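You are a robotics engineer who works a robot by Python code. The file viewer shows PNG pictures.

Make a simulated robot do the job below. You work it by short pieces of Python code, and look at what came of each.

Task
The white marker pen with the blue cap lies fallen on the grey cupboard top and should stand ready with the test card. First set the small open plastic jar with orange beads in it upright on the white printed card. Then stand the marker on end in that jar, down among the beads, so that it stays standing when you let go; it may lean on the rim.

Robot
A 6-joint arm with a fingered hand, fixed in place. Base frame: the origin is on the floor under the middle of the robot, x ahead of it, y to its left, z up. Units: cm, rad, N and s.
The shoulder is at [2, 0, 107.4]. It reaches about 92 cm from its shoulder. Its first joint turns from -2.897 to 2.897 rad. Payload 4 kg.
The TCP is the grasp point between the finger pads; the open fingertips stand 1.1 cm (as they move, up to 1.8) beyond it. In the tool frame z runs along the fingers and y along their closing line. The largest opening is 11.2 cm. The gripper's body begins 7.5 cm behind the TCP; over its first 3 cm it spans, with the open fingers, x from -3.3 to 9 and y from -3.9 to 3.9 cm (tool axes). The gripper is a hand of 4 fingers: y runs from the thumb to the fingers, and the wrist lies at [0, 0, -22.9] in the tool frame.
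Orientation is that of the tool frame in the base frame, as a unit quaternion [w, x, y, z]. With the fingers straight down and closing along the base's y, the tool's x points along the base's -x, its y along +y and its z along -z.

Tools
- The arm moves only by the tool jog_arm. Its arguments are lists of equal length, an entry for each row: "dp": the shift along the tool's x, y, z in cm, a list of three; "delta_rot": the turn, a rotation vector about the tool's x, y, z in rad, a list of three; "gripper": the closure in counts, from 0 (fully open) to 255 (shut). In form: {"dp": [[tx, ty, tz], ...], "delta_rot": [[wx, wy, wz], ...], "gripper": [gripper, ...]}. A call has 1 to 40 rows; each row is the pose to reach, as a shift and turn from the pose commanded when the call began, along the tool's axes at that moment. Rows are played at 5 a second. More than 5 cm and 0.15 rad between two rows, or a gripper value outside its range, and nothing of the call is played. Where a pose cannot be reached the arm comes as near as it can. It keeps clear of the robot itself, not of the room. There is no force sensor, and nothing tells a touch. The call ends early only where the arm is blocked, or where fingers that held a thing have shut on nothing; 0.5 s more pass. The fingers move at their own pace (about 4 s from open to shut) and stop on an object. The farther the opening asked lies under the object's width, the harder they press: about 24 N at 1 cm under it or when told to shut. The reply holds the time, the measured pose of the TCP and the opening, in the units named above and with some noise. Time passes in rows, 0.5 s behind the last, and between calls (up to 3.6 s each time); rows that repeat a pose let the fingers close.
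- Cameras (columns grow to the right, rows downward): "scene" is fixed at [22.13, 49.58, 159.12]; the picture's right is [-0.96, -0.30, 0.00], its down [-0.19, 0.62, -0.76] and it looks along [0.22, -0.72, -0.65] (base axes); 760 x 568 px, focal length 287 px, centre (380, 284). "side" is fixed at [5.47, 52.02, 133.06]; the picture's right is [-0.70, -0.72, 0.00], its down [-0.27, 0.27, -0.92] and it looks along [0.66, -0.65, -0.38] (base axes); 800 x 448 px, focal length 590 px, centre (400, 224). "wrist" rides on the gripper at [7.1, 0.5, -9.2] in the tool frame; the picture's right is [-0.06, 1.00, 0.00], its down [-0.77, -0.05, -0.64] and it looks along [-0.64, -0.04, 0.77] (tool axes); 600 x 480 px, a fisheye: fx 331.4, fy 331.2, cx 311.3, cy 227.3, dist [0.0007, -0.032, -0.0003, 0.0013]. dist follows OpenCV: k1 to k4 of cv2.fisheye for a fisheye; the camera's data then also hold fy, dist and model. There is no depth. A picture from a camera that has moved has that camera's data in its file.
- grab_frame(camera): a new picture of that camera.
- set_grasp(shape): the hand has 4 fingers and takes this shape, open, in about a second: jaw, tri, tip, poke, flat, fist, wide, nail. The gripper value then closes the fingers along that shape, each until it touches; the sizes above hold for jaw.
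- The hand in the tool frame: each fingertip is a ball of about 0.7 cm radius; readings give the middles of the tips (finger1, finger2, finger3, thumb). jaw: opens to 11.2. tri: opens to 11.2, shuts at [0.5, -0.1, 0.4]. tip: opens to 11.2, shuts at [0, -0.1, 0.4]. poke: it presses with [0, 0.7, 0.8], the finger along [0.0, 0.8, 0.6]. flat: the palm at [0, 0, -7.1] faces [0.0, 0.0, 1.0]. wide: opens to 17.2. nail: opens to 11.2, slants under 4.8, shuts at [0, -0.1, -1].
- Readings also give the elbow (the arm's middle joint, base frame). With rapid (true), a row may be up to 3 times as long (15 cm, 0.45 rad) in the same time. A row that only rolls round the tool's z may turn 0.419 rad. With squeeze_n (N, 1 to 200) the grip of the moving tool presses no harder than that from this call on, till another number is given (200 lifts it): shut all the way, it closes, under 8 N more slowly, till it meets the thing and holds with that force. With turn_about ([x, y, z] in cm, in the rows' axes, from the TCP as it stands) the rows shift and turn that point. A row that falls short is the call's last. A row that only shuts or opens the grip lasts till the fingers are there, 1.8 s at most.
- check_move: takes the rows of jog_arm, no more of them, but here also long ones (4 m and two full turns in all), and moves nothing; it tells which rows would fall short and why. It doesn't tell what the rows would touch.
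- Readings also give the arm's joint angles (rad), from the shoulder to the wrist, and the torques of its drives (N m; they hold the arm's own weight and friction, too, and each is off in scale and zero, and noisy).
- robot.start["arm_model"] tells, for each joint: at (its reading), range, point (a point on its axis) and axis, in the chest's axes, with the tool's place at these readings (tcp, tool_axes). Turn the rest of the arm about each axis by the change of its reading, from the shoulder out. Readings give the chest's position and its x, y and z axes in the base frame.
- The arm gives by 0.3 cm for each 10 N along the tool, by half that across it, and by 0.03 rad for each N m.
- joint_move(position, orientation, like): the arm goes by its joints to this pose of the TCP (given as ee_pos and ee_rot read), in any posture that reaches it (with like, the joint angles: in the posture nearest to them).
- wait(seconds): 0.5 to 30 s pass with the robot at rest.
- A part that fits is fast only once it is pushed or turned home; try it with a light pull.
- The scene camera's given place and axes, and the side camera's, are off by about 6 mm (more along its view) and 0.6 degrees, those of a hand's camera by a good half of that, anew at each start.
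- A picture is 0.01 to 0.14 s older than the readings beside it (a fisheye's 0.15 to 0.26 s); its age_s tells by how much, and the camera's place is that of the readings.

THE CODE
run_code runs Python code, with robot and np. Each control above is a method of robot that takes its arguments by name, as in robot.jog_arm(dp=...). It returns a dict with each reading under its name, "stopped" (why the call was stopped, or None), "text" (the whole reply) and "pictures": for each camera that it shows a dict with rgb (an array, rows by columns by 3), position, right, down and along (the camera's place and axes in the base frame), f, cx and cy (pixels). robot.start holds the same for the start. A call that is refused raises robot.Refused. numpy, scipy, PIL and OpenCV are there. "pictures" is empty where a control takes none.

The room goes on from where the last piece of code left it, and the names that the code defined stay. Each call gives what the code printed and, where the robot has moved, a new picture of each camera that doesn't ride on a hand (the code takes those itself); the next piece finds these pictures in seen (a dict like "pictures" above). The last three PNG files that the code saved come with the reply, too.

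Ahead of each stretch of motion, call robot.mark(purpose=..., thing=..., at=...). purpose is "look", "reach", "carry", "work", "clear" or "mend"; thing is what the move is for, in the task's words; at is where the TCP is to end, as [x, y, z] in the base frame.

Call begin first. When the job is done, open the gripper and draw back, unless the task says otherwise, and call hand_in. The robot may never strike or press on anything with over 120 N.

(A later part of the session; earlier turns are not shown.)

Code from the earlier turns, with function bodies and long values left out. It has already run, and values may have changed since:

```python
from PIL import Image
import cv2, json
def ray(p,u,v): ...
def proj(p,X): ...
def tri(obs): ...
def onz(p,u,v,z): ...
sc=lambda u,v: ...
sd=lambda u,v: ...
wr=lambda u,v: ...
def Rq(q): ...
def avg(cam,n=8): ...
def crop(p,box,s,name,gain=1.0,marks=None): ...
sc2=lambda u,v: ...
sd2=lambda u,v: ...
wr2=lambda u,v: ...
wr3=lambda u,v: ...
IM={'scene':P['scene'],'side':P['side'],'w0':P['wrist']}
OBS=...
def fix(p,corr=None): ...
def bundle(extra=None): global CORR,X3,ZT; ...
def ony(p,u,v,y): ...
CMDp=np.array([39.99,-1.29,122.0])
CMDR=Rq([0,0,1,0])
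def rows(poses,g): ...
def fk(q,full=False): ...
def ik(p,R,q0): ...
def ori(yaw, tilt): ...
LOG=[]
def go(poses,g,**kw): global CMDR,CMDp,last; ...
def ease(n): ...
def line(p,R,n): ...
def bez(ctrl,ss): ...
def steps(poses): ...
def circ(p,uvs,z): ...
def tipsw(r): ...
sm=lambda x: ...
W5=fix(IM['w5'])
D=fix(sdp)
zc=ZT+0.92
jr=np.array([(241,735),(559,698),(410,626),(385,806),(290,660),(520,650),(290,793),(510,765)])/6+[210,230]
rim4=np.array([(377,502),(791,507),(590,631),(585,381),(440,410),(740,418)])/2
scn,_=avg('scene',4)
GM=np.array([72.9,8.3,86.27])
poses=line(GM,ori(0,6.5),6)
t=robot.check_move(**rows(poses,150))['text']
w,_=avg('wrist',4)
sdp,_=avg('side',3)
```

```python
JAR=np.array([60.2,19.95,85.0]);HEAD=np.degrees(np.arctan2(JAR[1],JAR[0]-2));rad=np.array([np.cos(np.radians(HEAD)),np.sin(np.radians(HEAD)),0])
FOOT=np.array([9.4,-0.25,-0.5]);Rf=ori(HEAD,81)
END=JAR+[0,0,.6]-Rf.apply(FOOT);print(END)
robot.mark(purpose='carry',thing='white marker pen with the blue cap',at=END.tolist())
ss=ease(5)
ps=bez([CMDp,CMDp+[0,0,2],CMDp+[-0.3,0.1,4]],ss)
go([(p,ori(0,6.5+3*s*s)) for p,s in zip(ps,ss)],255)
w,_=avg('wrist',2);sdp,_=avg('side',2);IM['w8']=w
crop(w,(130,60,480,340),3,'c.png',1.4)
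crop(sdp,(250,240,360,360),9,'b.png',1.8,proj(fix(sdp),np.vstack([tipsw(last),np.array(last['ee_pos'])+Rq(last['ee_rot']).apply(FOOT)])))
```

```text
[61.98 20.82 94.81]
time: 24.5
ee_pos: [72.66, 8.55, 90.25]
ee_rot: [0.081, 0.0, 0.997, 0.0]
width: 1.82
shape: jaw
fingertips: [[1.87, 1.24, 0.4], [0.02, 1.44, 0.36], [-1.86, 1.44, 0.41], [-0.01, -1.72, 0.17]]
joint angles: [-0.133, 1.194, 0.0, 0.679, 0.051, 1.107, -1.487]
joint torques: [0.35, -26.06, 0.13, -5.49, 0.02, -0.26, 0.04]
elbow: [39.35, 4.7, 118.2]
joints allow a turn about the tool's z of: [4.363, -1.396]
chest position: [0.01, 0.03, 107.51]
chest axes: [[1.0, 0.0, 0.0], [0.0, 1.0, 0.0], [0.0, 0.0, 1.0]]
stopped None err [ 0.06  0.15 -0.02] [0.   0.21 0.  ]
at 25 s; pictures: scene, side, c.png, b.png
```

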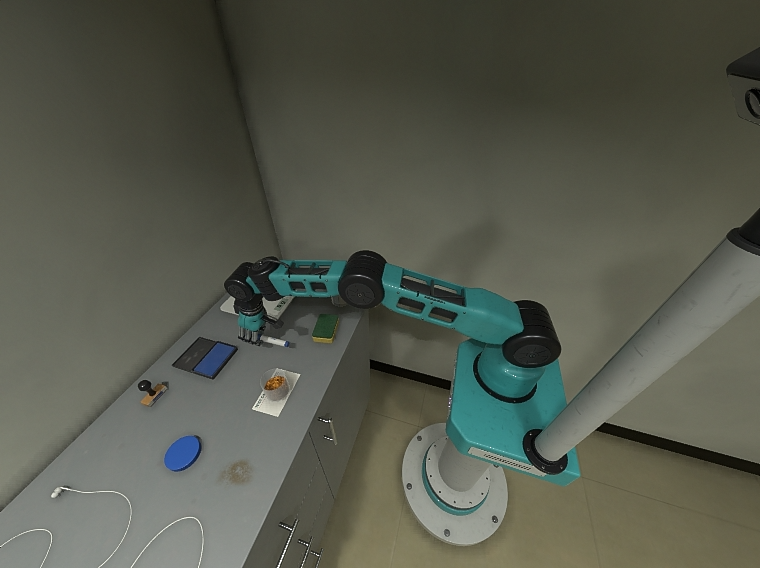

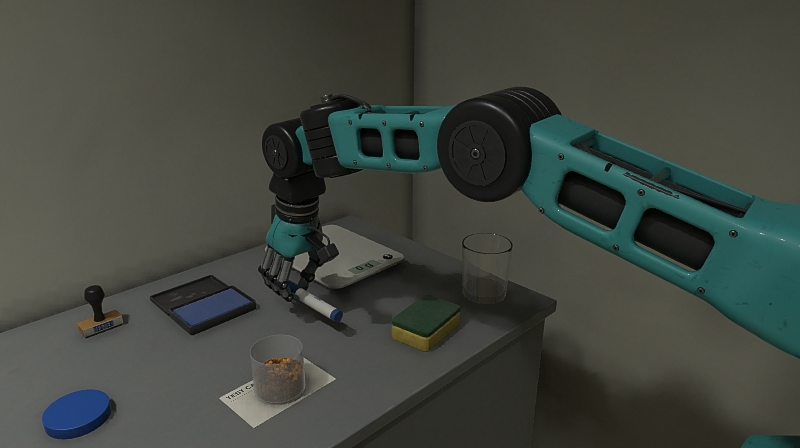

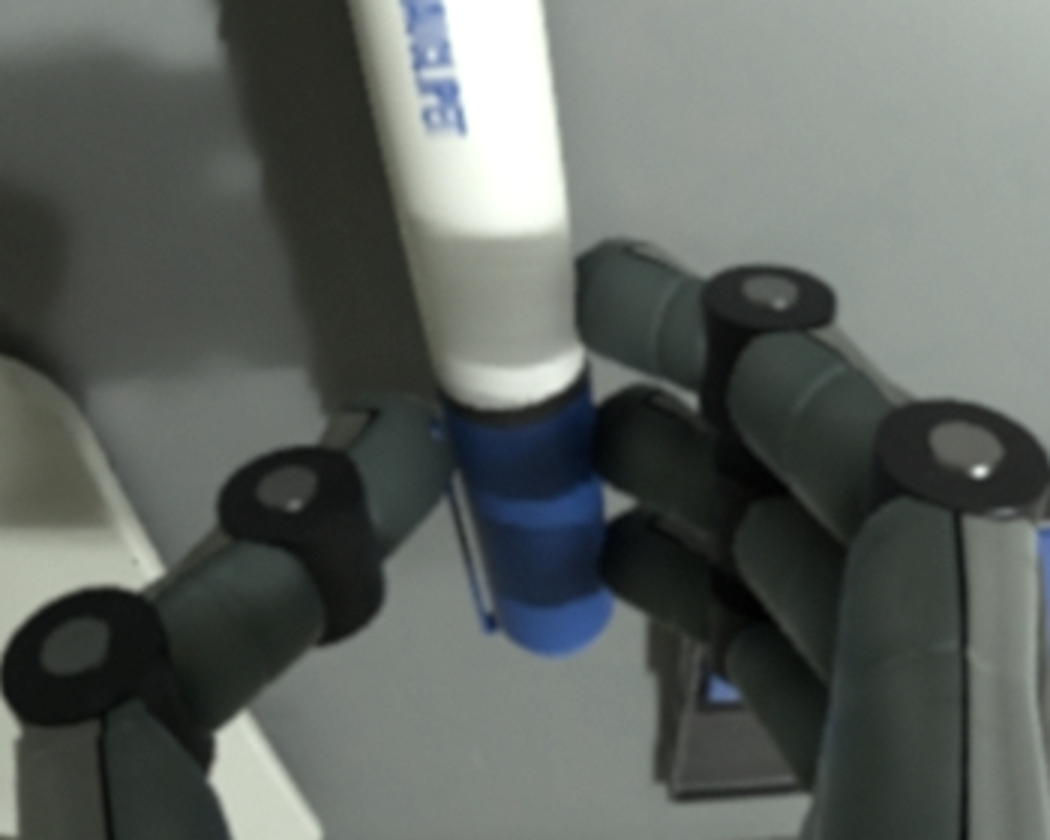

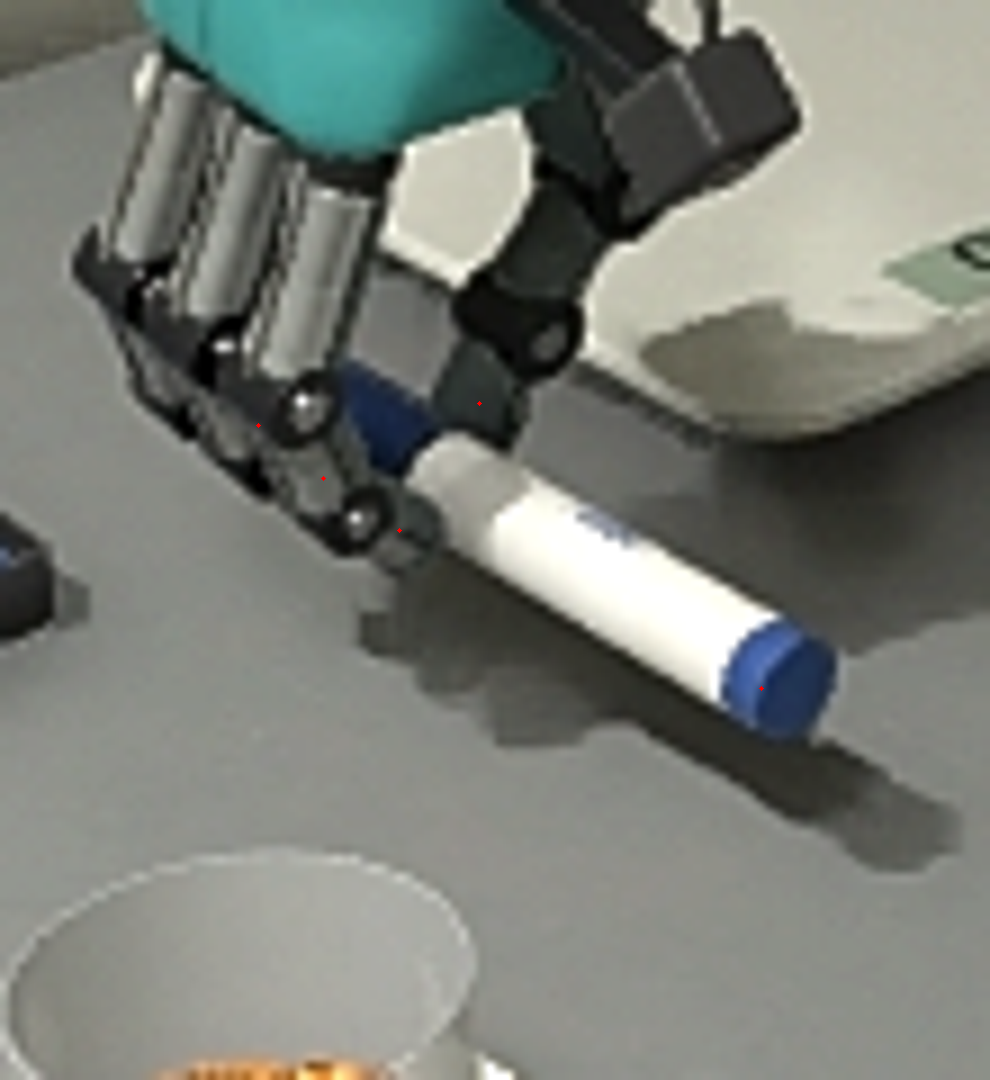

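```python
FOOT=np.array([9.4,-0.7,-0.5])
def radial(p): return np.degrees(np.arctan2(p[1],p[0]-2))
def pose_foot(F,tilt,dy=0):
    h=radial(F)
    for i in range(5):
        R=ori(h+dy,tilt);p=np.array(F)-R.apply(FOOT);h=radial(p)
    return p,R
F0=CMDp+CMDR.apply(FOOT);F1=JAR+0.7*rad+[0,0,7.6]
n=17;ss=ease(n)
Fs=bez([F0,F0+[0,0.5,5.5],F1+[0.3,-2,4.5],F1],ss)
d0=-radial(CMDp)
poses=[pose_foot(F,9.5+(81-9.5)*s,d0*(1-sm(s/.7))) for F,s in zip(Fs,ss)]
print(steps(poses));q=np.array(last['joint angles'])
for (p,R),F in zip(poses,Fs):
    q,_=ik(p,R,q);print(p,F,round(np.linalg.norm((F-JAR)[:2]),1),p+R.apply([9.3,.5,-9.5]),q)
t=robot.check_move(**rows(poses,255))['text'];print(t)
t2=robot.check_move(**rows(poses+[pose_foot(JAR+0.7*rad*(z-.6)/7+[0,0,z],81) for z in (6,4,2,1,.6)],255))['text'];print(t2)
if 'every row' in t and 'every row' in t2 and steps(poses)[1]<.149:
    go(poses,255)
    w,_=avg('wrist',2);sdp,_=avg('side',2);scn,_=avg('scene',3);IM['w9']=w
    Fw=np.array(last['ee_pos'])+Rq(last['ee_rot']).apply(FOOT)
    crop(w,(0,0,600,480),2,'c.png',1.4)
    crop(sdp,(190,220,410,440),5,'b.png',1.8,proj(fix(sdp),np.vstack([tipsw(last),Fw])))
    crop(scn,(220,310,330,420),9,'a.png',1.3,proj(fix(scn),np.vstack([tipsw(last),Fw])))
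```

```text
(np.float64(2.4862543815146156), 0.12437320026173607)
[72.59  8.42 90.51] [63.25  7.71 89.35] 12.6 [61.76  8.91 98.23] [-0.13  1.18  0.    0.71  0.05  1.08 -1.48]
[72.54  8.5  91.21] [63.24  7.78 89.76] 12.5 [61.48  8.98 98.58] [-0.13  1.13  0.    0.79  0.05  1.01 -1.49]
[72.42  8.75 92.32] [63.21  7.96 90.39] 12.4 [60.99  9.14 99.12] [-0.14  1.07  0.    0.9   0.06  0.91 -1.49]
[72.19  9.25 93.76] [63.15  8.34 91.2 ] 12.0 [60.31  9.47 99.75] [-0.15  1.    0.    1.02  0.06  0.79 -1.49]
[71.79 10.11 95.41] [63.03  8.98 92.09] 11.3 [ 59.45  10.01 100.37] [-0.17  0.92  0.    1.16  0.06  0.65 -1.5 ]
[71.2  11.34 97.15] [62.85  9.93 92.99] 10.4 [ 58.44  10.76 100.88] [-0.18  0.85  0.    1.3   0.05  0.49 -1.51]
[70.39 12.89 98.84] [62.61 11.16 93.79] 9.1 [ 57.35  11.68 101.18] [-0.21  0.78  0.    1.43  0.05  0.31 -1.52]
[ 69.4   14.6  100.34] [62.32 12.61 94.42] 7.6 [ 56.26  12.72 101.18] [-0.23  0.72  0.    1.56  0.03  0.13 -1.54]
[ 68.28  16.32 101.54] [62.01 14.16 94.82] 6.1 [ 55.23  13.82 100.86] [-0.25  0.68  0.    1.68  0.02 -0.06 -1.56]
[ 67.12  17.87 102.37] [61.71 15.68 94.96] 4.5 [ 54.33  14.92 100.2 ] [-0.27  0.65  0.    1.79  0.   -0.26 -1.57]
[ 66.    19.14 102.83] [61.44 17.05 94.83] 3.2 [53.59 15.95 99.26] [-0.29  0.64  0.    1.88  0.   -0.45 -1.57]
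[ 64.98  20.11 102.94] [61.22 18.18 94.5 ] 2.0 [53.01 16.82 98.13] [-0.31  0.65  0.    1.96  0.   -0.63 -1.57]
[ 64.09  20.78 102.78] [61.06 19.03 94.02] 1.3 [52.61 17.46 96.94] [-0.32  0.67  0.    2.01  0.   -0.8  -1.57]
[ 63.39  21.18 102.48] [60.96 19.6  93.5 ] 0.8 [52.35 17.9  95.82] [-0.33  0.7   0.    2.05  0.   -0.93 -1.57]
[ 62.88  21.39 102.15] [60.9  19.95 93.03] 0.7 [52.2  18.16 94.91] [-0.34  0.73  0.    2.08  0.   -1.04 -1.57]
[ 62.58  21.47 101.9 ] [60.87 20.12 92.71] 0.7 [52.12 18.3  94.31] [-0.34  0.75  0.    2.09  0.   -1.1  -1.57]
[ 62.48  21.49 101.81] [60.86 20.18 92.6 ] 0.7 [52.1  18.34 94.11] [-0.34  0.75  0.    2.09  0.   -1.12 -1.57]
every row is in reach
fingertips at the last pose, as now bent (base frame): [[62.1, 22.7, 99.9], [62.4, 23.0, 101.7], [62.6, 23.2, 103.6], [63.2, 20.1, 101.8]]
every row is in reach
fingertips at the last pose, as now bent (base frame): [[61.5, 22.5, 92.9], [61.7, 22.7, 94.7], [61.9, 22.9, 96.6], [62.5, 19.9, 94.8]]
time: 28.4
ee_pos: [62.42, 21.48, 101.89]
ee_rot: [0.639, -0.13, 0.75, 0.11]
width: 1.77
shape: jaw
fingertips: [[1.87, 1.24, 0.4], [0.02, 1.44, 0.36], [-1.86, 1.44, 0.41], [-0.04, -1.55, 0.28]]
joint angles: [-0.34, 0.752, 0.0, 2.098, -0.007, -1.121, -1.578]
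joint torques: [0.15, -18.86, 0.18, -3.36, -0.16, -1.04, 0.01]
elbow: [29.95, 9.87, 133.0]
joints allow a turn about the tool's z of: [4.538, -1.396]
chest position: [0.01, 0.03, 107.51]
chest axes: [[1.0, 0.0, 0.0], [0.0, 1.0, 0.0], [0.0, 0.0, 1.0]]
stopped None err [-0.06 -0.01  0.08] [-0.11  0.12  0.05]
at 28 s; pictures: scene, side, c.png, b.png, a.png
```

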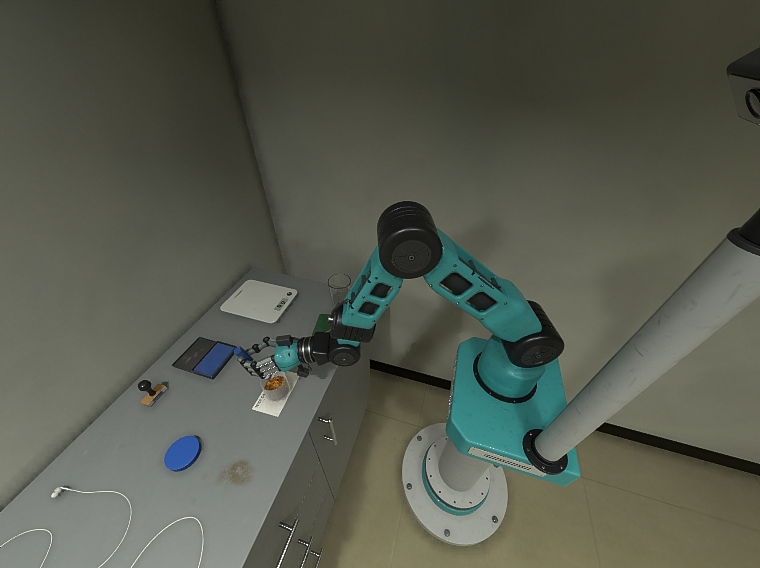

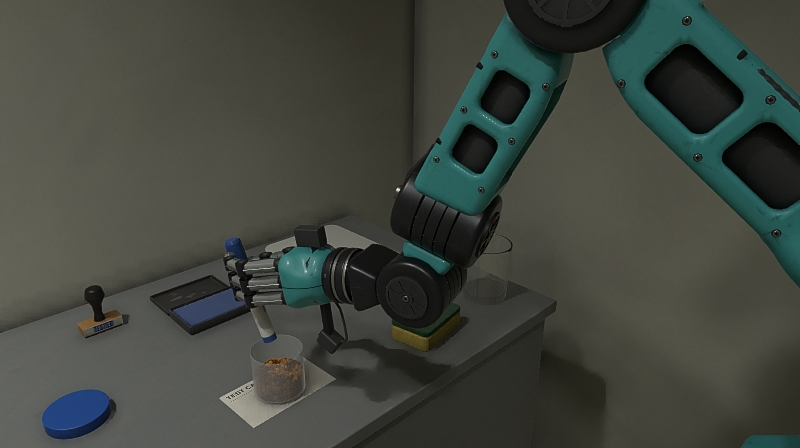

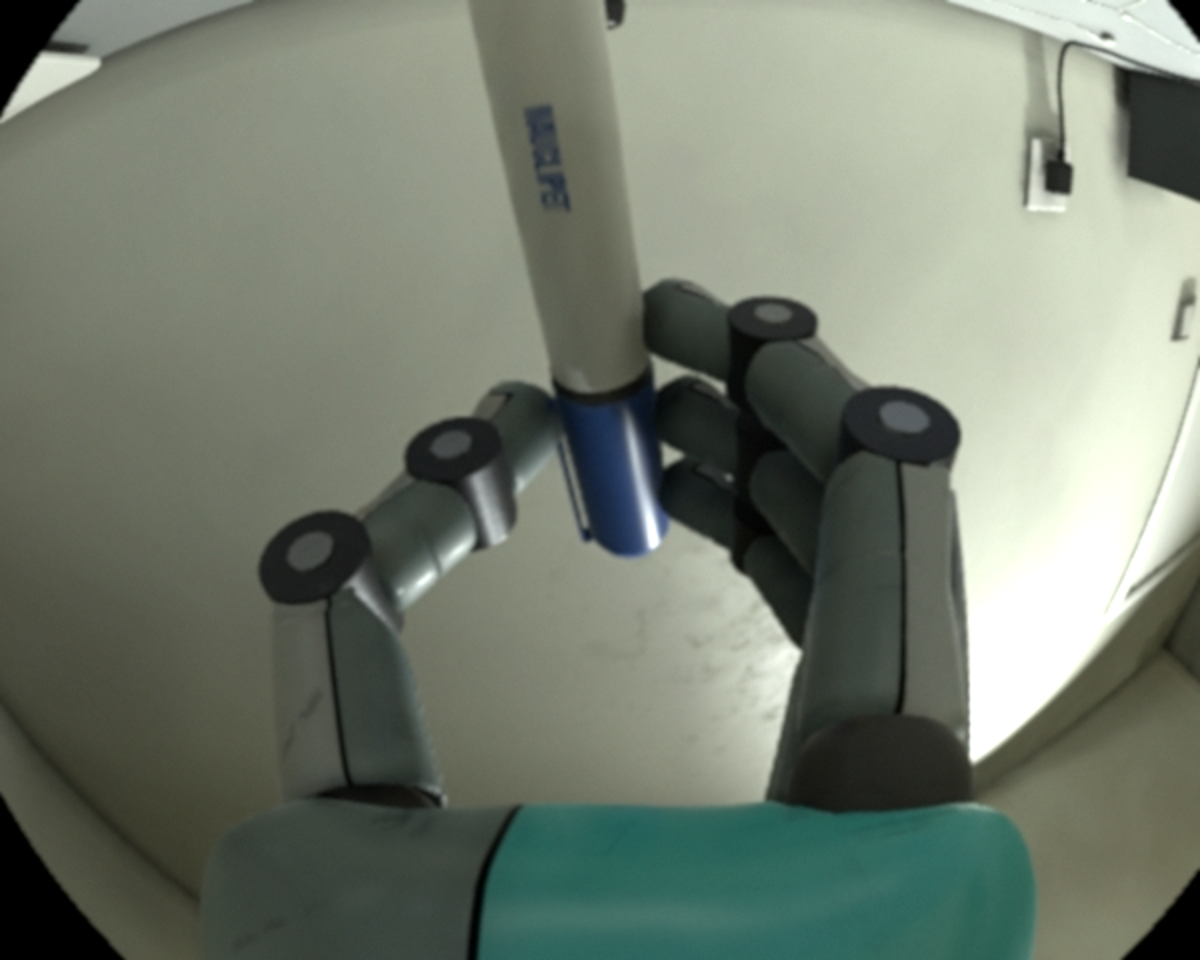

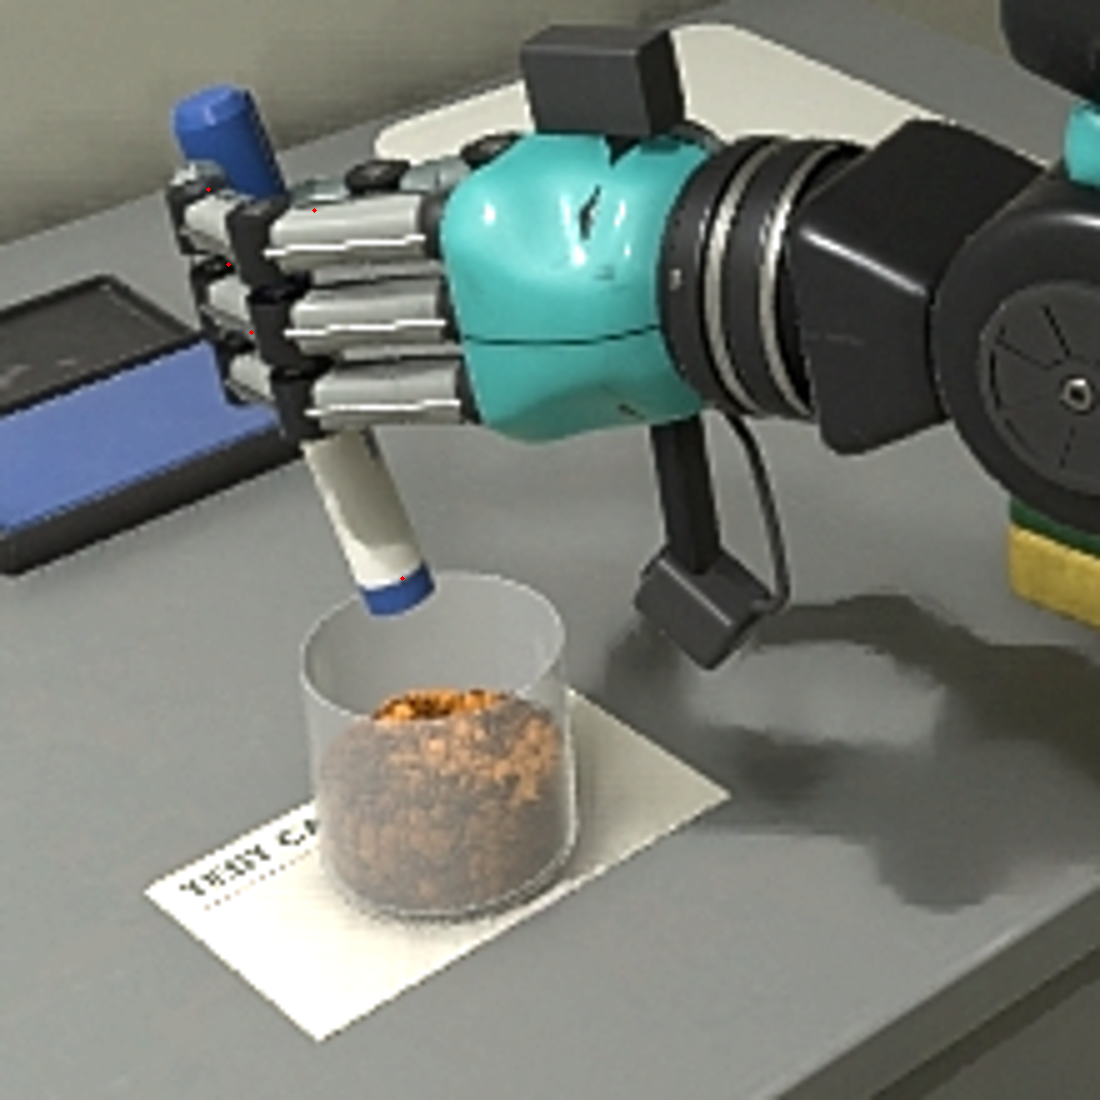

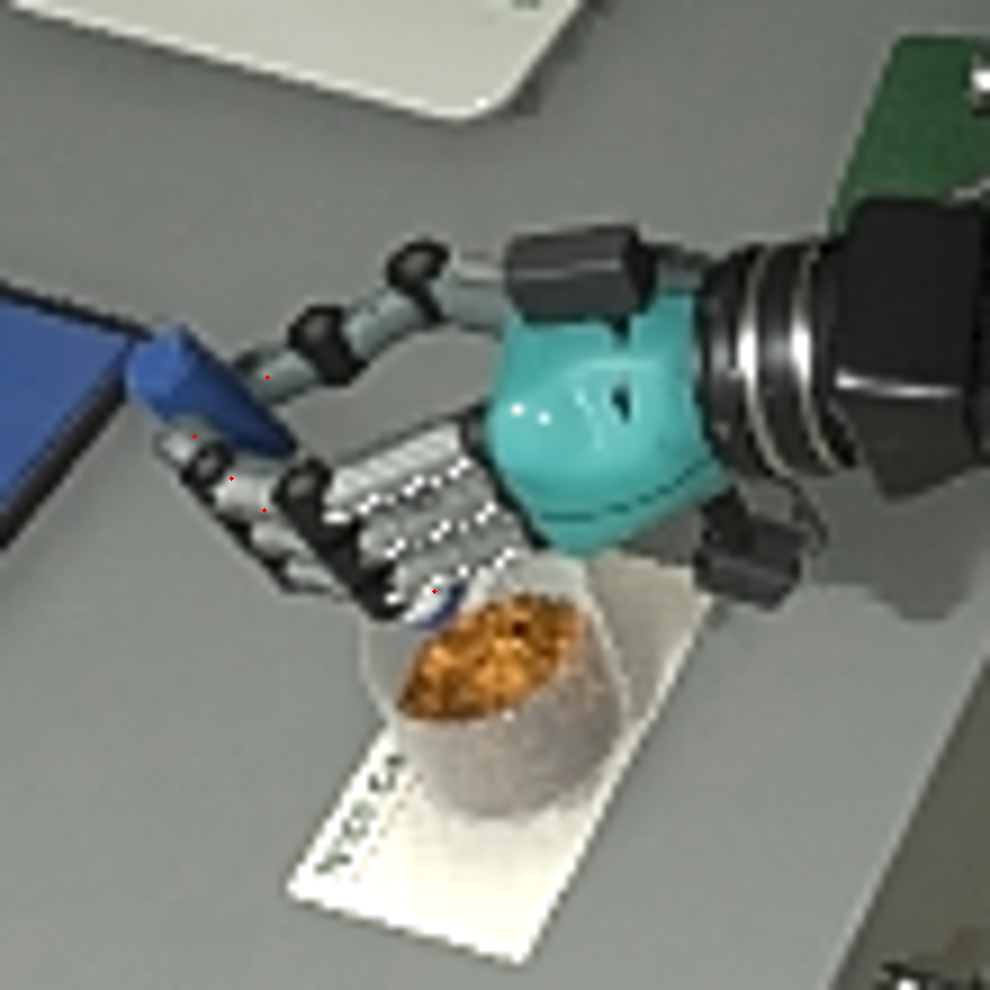

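```python
Fobs,e=tri([(fix(sdp),190+400/5,220+594/5),(fix(scn),220+437/9,310+603/9)]);print(Fobs,e,Fw)
def Fz(z): return JAR+rad*min(0.7,-0.05+(z-0.6)*0.27)+[0,0,z]
robot.mark(purpose='work',thing='white marker pen with the blue cap',at=pose_foot(Fz(0.7),81)[0].tolist())
zs=[7.3,6.6,5.7,4.8,4.1,3.6,3.2,2.85,2.5,2.2,2.0]
go([pose_foot(Fz(z),81) for z in zs],255)
def look():
    global w,sdp,scn,Fw
    w,_=avg('wrist',2);sdp,_=avg('side',3);scn,_=avg('scene',3)
    Fw=np.array(last['ee_pos'])+Rq(last['ee_rot']).apply(FOOT);print('foot',Fw)
    crop(w,(0,0,600,480),2,'c.png',1.4)
    crop(sdp,(200,260,380,440),6,'b.png',1.8,proj(fix(sdp),np.vstack([tipsw(last),Fw])))
    crop(scn,(220,320,330,420),9,'a.png',1.3,proj(fix(scn),np.vstack([tipsw(last),Fw])))
look()
```

```text
[60.69 20.3  92.34] [0.0, 0.0] [60.79 20.14 92.69]
time: 31.1
ee_pos: [62.15, 21.28, 96.28]
ee_rot: [0.639, -0.13, 0.75, 0.111]
width: 1.75
shape: jaw
fingertips: [[1.85, 1.23, 0.34], [0.02, 1.44, 0.36], [-1.86, 1.44, 0.41], [-0.04, -1.55, 0.28]]
joint angles: [-0.339, 0.892, 0.0, 2.084, -0.017, -1.246, -1.588]
joint torques: [-0.12, -18.56, 0.29, -2.14, -0.17, -0.63, 0.06]
elbow: [32.87, 10.77, 128.79]
joints allow a turn about the tool's z of: [4.712, -1.571]
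chest position: [0.01, 0.03, 107.51]
chest axes: [[1.0, 0.0, 0.0], [0.0, 1.0, 0.0], [0.0, 0.0, 1.0]]
stopped None err [ 0.02 -0.09  0.07] [-0.03  0.13  0.12]
foot [60.51 19.96 87.08]
at 36 s; pictures: scene, side, c.png, b.png, a.png
```

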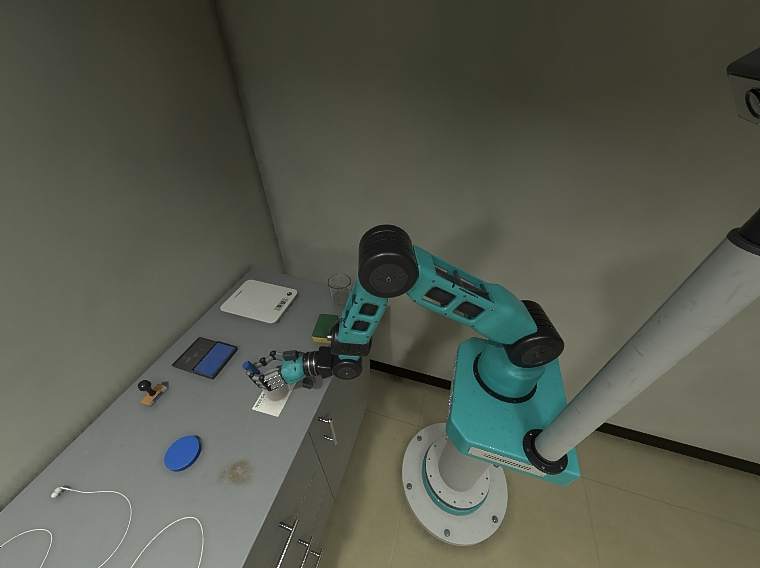

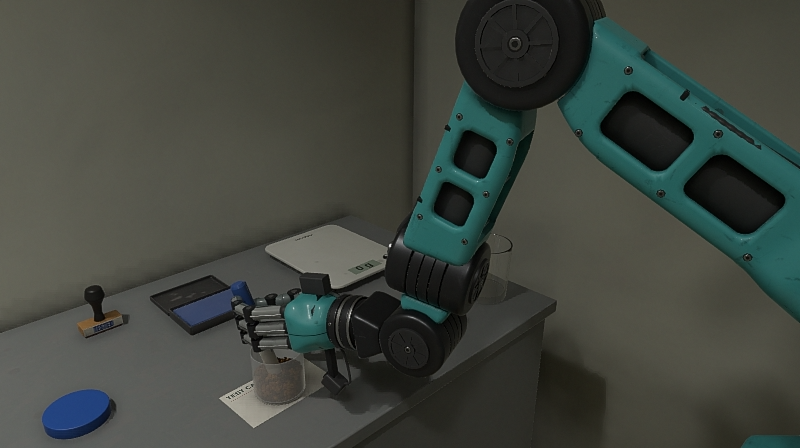

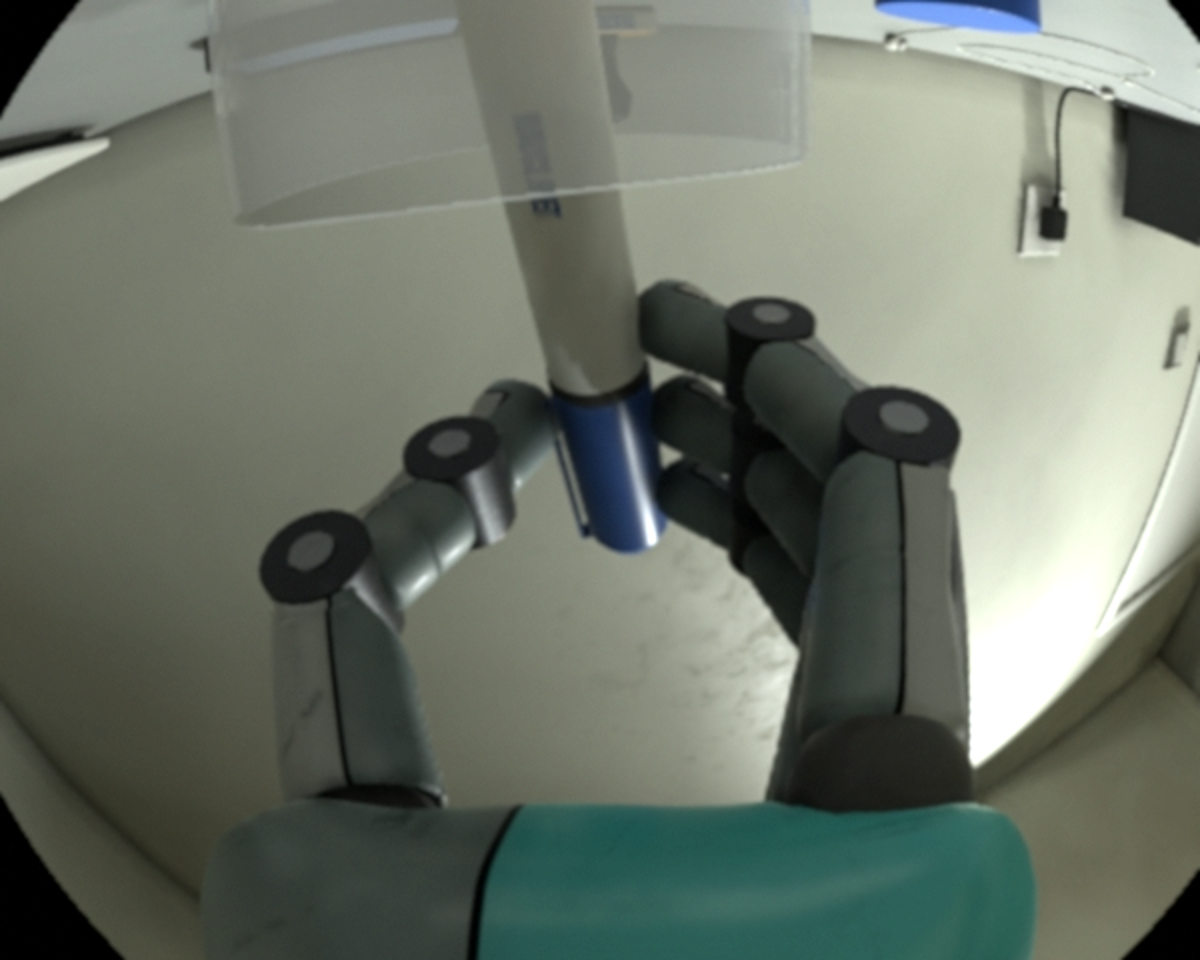

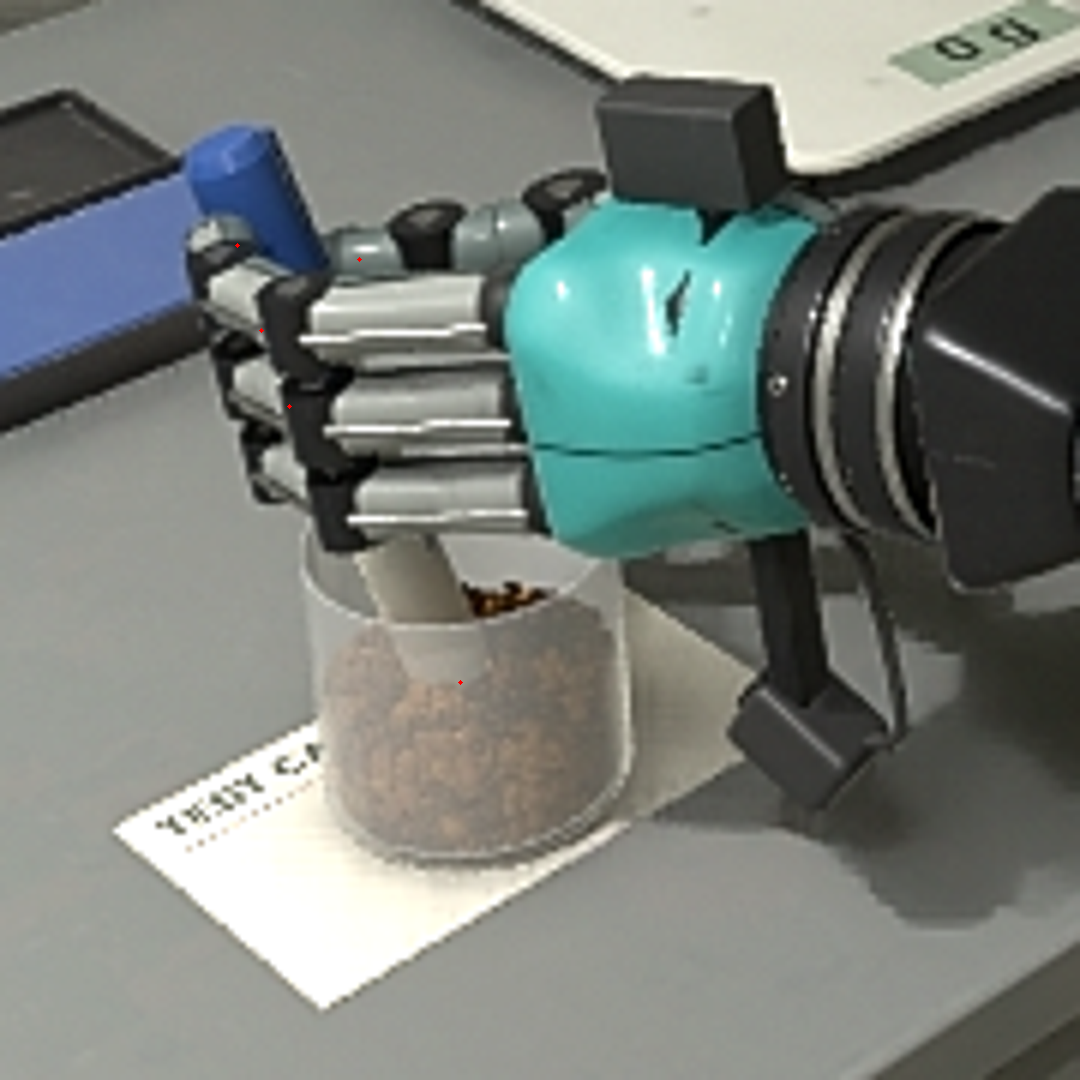

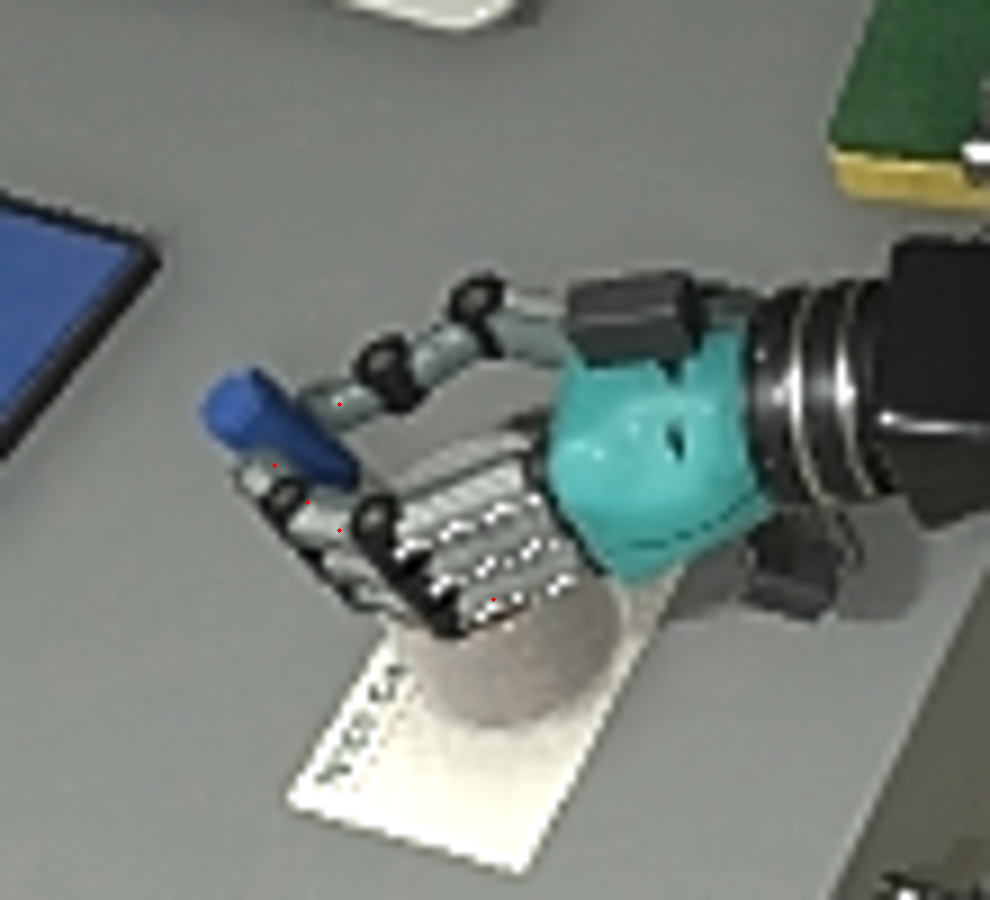

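```python
def edges(p,guess):
    g=cv2.GaussianBlur(p['rgb'].astype(float),(0,0),.8);out=[]
    for v,ul,ur in guess:
        v=int(v/2);row=g[v];d=np.linalg.norm(row[2:]-row[:-2],axis=1);e=[]
        for u in (ul,ur):
            u=int(u/2);i=u-5+np.argmax(d[u-5:u+4]);a,b,c=d[i-1:i+2]
            e.append(i+1+.5+.5*(a-c)/(a-2*b+c))
        out.append((v+.5,*e))
    return out
def axis_pts(p,ed,r=0.86):
    F=fix(p);o=[]
    for v,ul,ur in ed:
        c,a=ray(F,ul,v);_,b=ray(F,ur,v);m=(a+b)/np.linalg.norm(a+b)
        o.append(c+m*r/np.sin(np.arccos(a@b)/2*.985))
    return np.array(o)
e9=edges(IM['w9'],[(50,478,607),(100,487,614),(150,497,620),(250,521,635),(280,529,639)])
e10=edges(w,[(100,478,609),(130,485,613),(170,495,618),(230,511,625),(270,522,631)])
print(np.array(e9),np.array(e10))
A9=axis_pts(IM['w9'],e9);A10=axis_pts(w,e10)
print(Rq(LOG[-2]['ee_rot']).inv().apply(A9-LOG[-2]['ee_pos']));print(Rq(last['ee_rot']).inv().apply(A10-last['ee_pos']));print(A10)
lat=np.cross([0,0,1],rad)
print((A10-JAR)@np.stack([rad,lat,[0,0,1]]).T)
top,e=tri([(fix(sdp),200+230/6,260+150/6),(fix(scn),220+229/9,320+405/9)]);print(top,e,(top-JAR)@np.stack([rad,lat,[0,0,1]]).T)
Image.fromarray(np.dstack([IM['w9']['rgb'][...,1],w['rgb'][...,1],w['rgb'][...,1]])).crop((180,0,420,300)).resize((960,1200),Image.BICUBIC).save('c.png')
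IM['w10']=w
```

```text
[[ 25.5  239.26 303.74]
 [ 50.5  244.69 307.43]
 [ 75.5  250.03 310.72]
 [125.5  261.86 317.52]
 [140.5  265.21 319.87]] [[ 50.5  239.11 304.68]
 [ 65.5  242.71 304.43]
 [ 85.5  247.78 308.57]
 [115.5  255.39 312.87]
 [135.5  260.66 316.53]]
[[ 6.25 -0.31  0.23]
 [ 5.48 -0.25  0.29]
 [ 4.7  -0.21  0.35]
 [ 2.99 -0.1   0.53]
 [ 2.48 -0.05  0.48]]
[[ 5.62 -0.24 -0.25]
 [ 5.09 -0.29  0.17]
 [ 4.49 -0.21  0.1 ]
 [ 3.46 -0.14  0.25]
 [ 2.78 -0.06  0.23]]
[[61.16 20.67 90.77]
 [61.64 20.79 91.22]
 [61.64 20.88 91.83]
 [61.91 21.05 92.82]
 [61.97 21.15 93.5 ]]
[[1.14 0.37 5.77]
 [1.64 0.33 6.22]
 [1.66 0.41 6.83]
 [1.98 0.48 7.82]
 [2.06 0.56 8.5 ]]
[63.68 22.18 99.34] [0.09, 0.09] [ 4.02  0.98 14.34]
at 36 s; pictures: c.png
```

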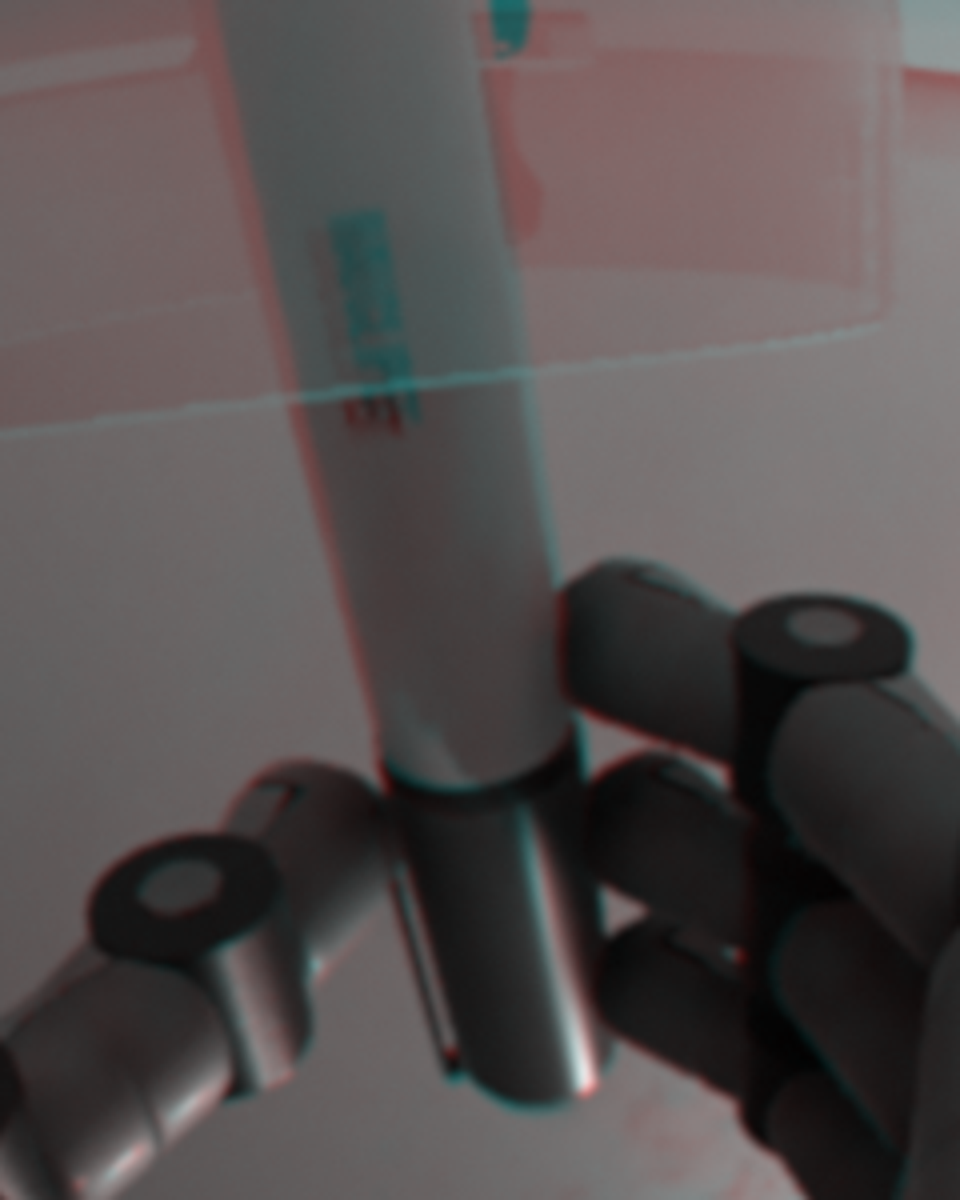

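```python
def push(d,n,kr=0.42,kl=0.1):
    ps=[CMDp+(-kr*rad-kl*lat-np.array([0,0,1]))*d*(i+1)/n for i in range(n)]
    return go([(p,ori(radial(p),81)) for p in ps],255)
r=push(0.65,4)
force=(r['joint torques'][5]+1.02)/0.21;print('force',force)
if force<5 and r['stopped'] is None:
    r=push(0.5,3);print('force',(r['joint torques'][5]+1.02)/0.21)
look()
```

```text
time: 41.1
ee_pos: [61.97, 21.09, 95.44]
ee_rot: [0.639, -0.131, 0.75, 0.111]
width: 1.69
shape: jaw
fingertips: [[1.91, 1.2, 0.39], [0.04, 1.25, 0.31], [-1.89, 1.44, 0.31], [-0.04, -1.55, 0.28]]
joint angles: [-0.332, 0.908, 0.0, 2.087, -0.038, -1.265, -1.611]
joint torques: [-0.06, -19.24, 0.33, -1.85, -0.17, -0.48, 0.06]
elbow: [32.8, 10.86, 128.8]
joints allow a turn about the tool's z of: [4.712, -1.571]
chest position: [0.01, 0.03, 107.51]
chest axes: [[1.0, 0.0, 0.0], [0.0, 1.0, 0.0], [0.0, 0.0, 1.0]]
stopped None err [ 0.08 -0.13 -0.12] [-0.1   0.12  0.26]
force 2.5714285714285716
time: 42.4
ee_pos: [61.81, 21.15, 95.14]
ee_rot: [0.639, -0.131, 0.75, 0.111]
width: 1.69
shape: jaw
fingertips: [[1.91, 1.2, 0.39], [0.04, 1.25, 0.31], [-1.89, 1.44, 0.31], [-0.04, -1.55, 0.28]]
joint angles: [-0.332, 0.918, 0.0, 2.089, -0.04, -1.276, -1.613]
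joint torques: [-0.05, -18.25, 0.04, -1.54, -0.2, -0.33, 0.01]
elbow: [32.96, 10.57, 127.94]
joints allow a turn about the tool's z of: [4.712, -1.571]
chest position: [0.01, 0.03, 107.51]
chest axes: [[1.0, 0.0, 0.0], [0.0, 1.0, 0.0], [0.0, 0.0, 1.0]]
stopped None err [0.1  0.04 0.08] [-0.1   0.12  0.3 ]
force 3.2857142857142856
foot [60.18 19.81 85.94]
at 47 s; pictures: scene, side, c.png, b.png, a.png
```

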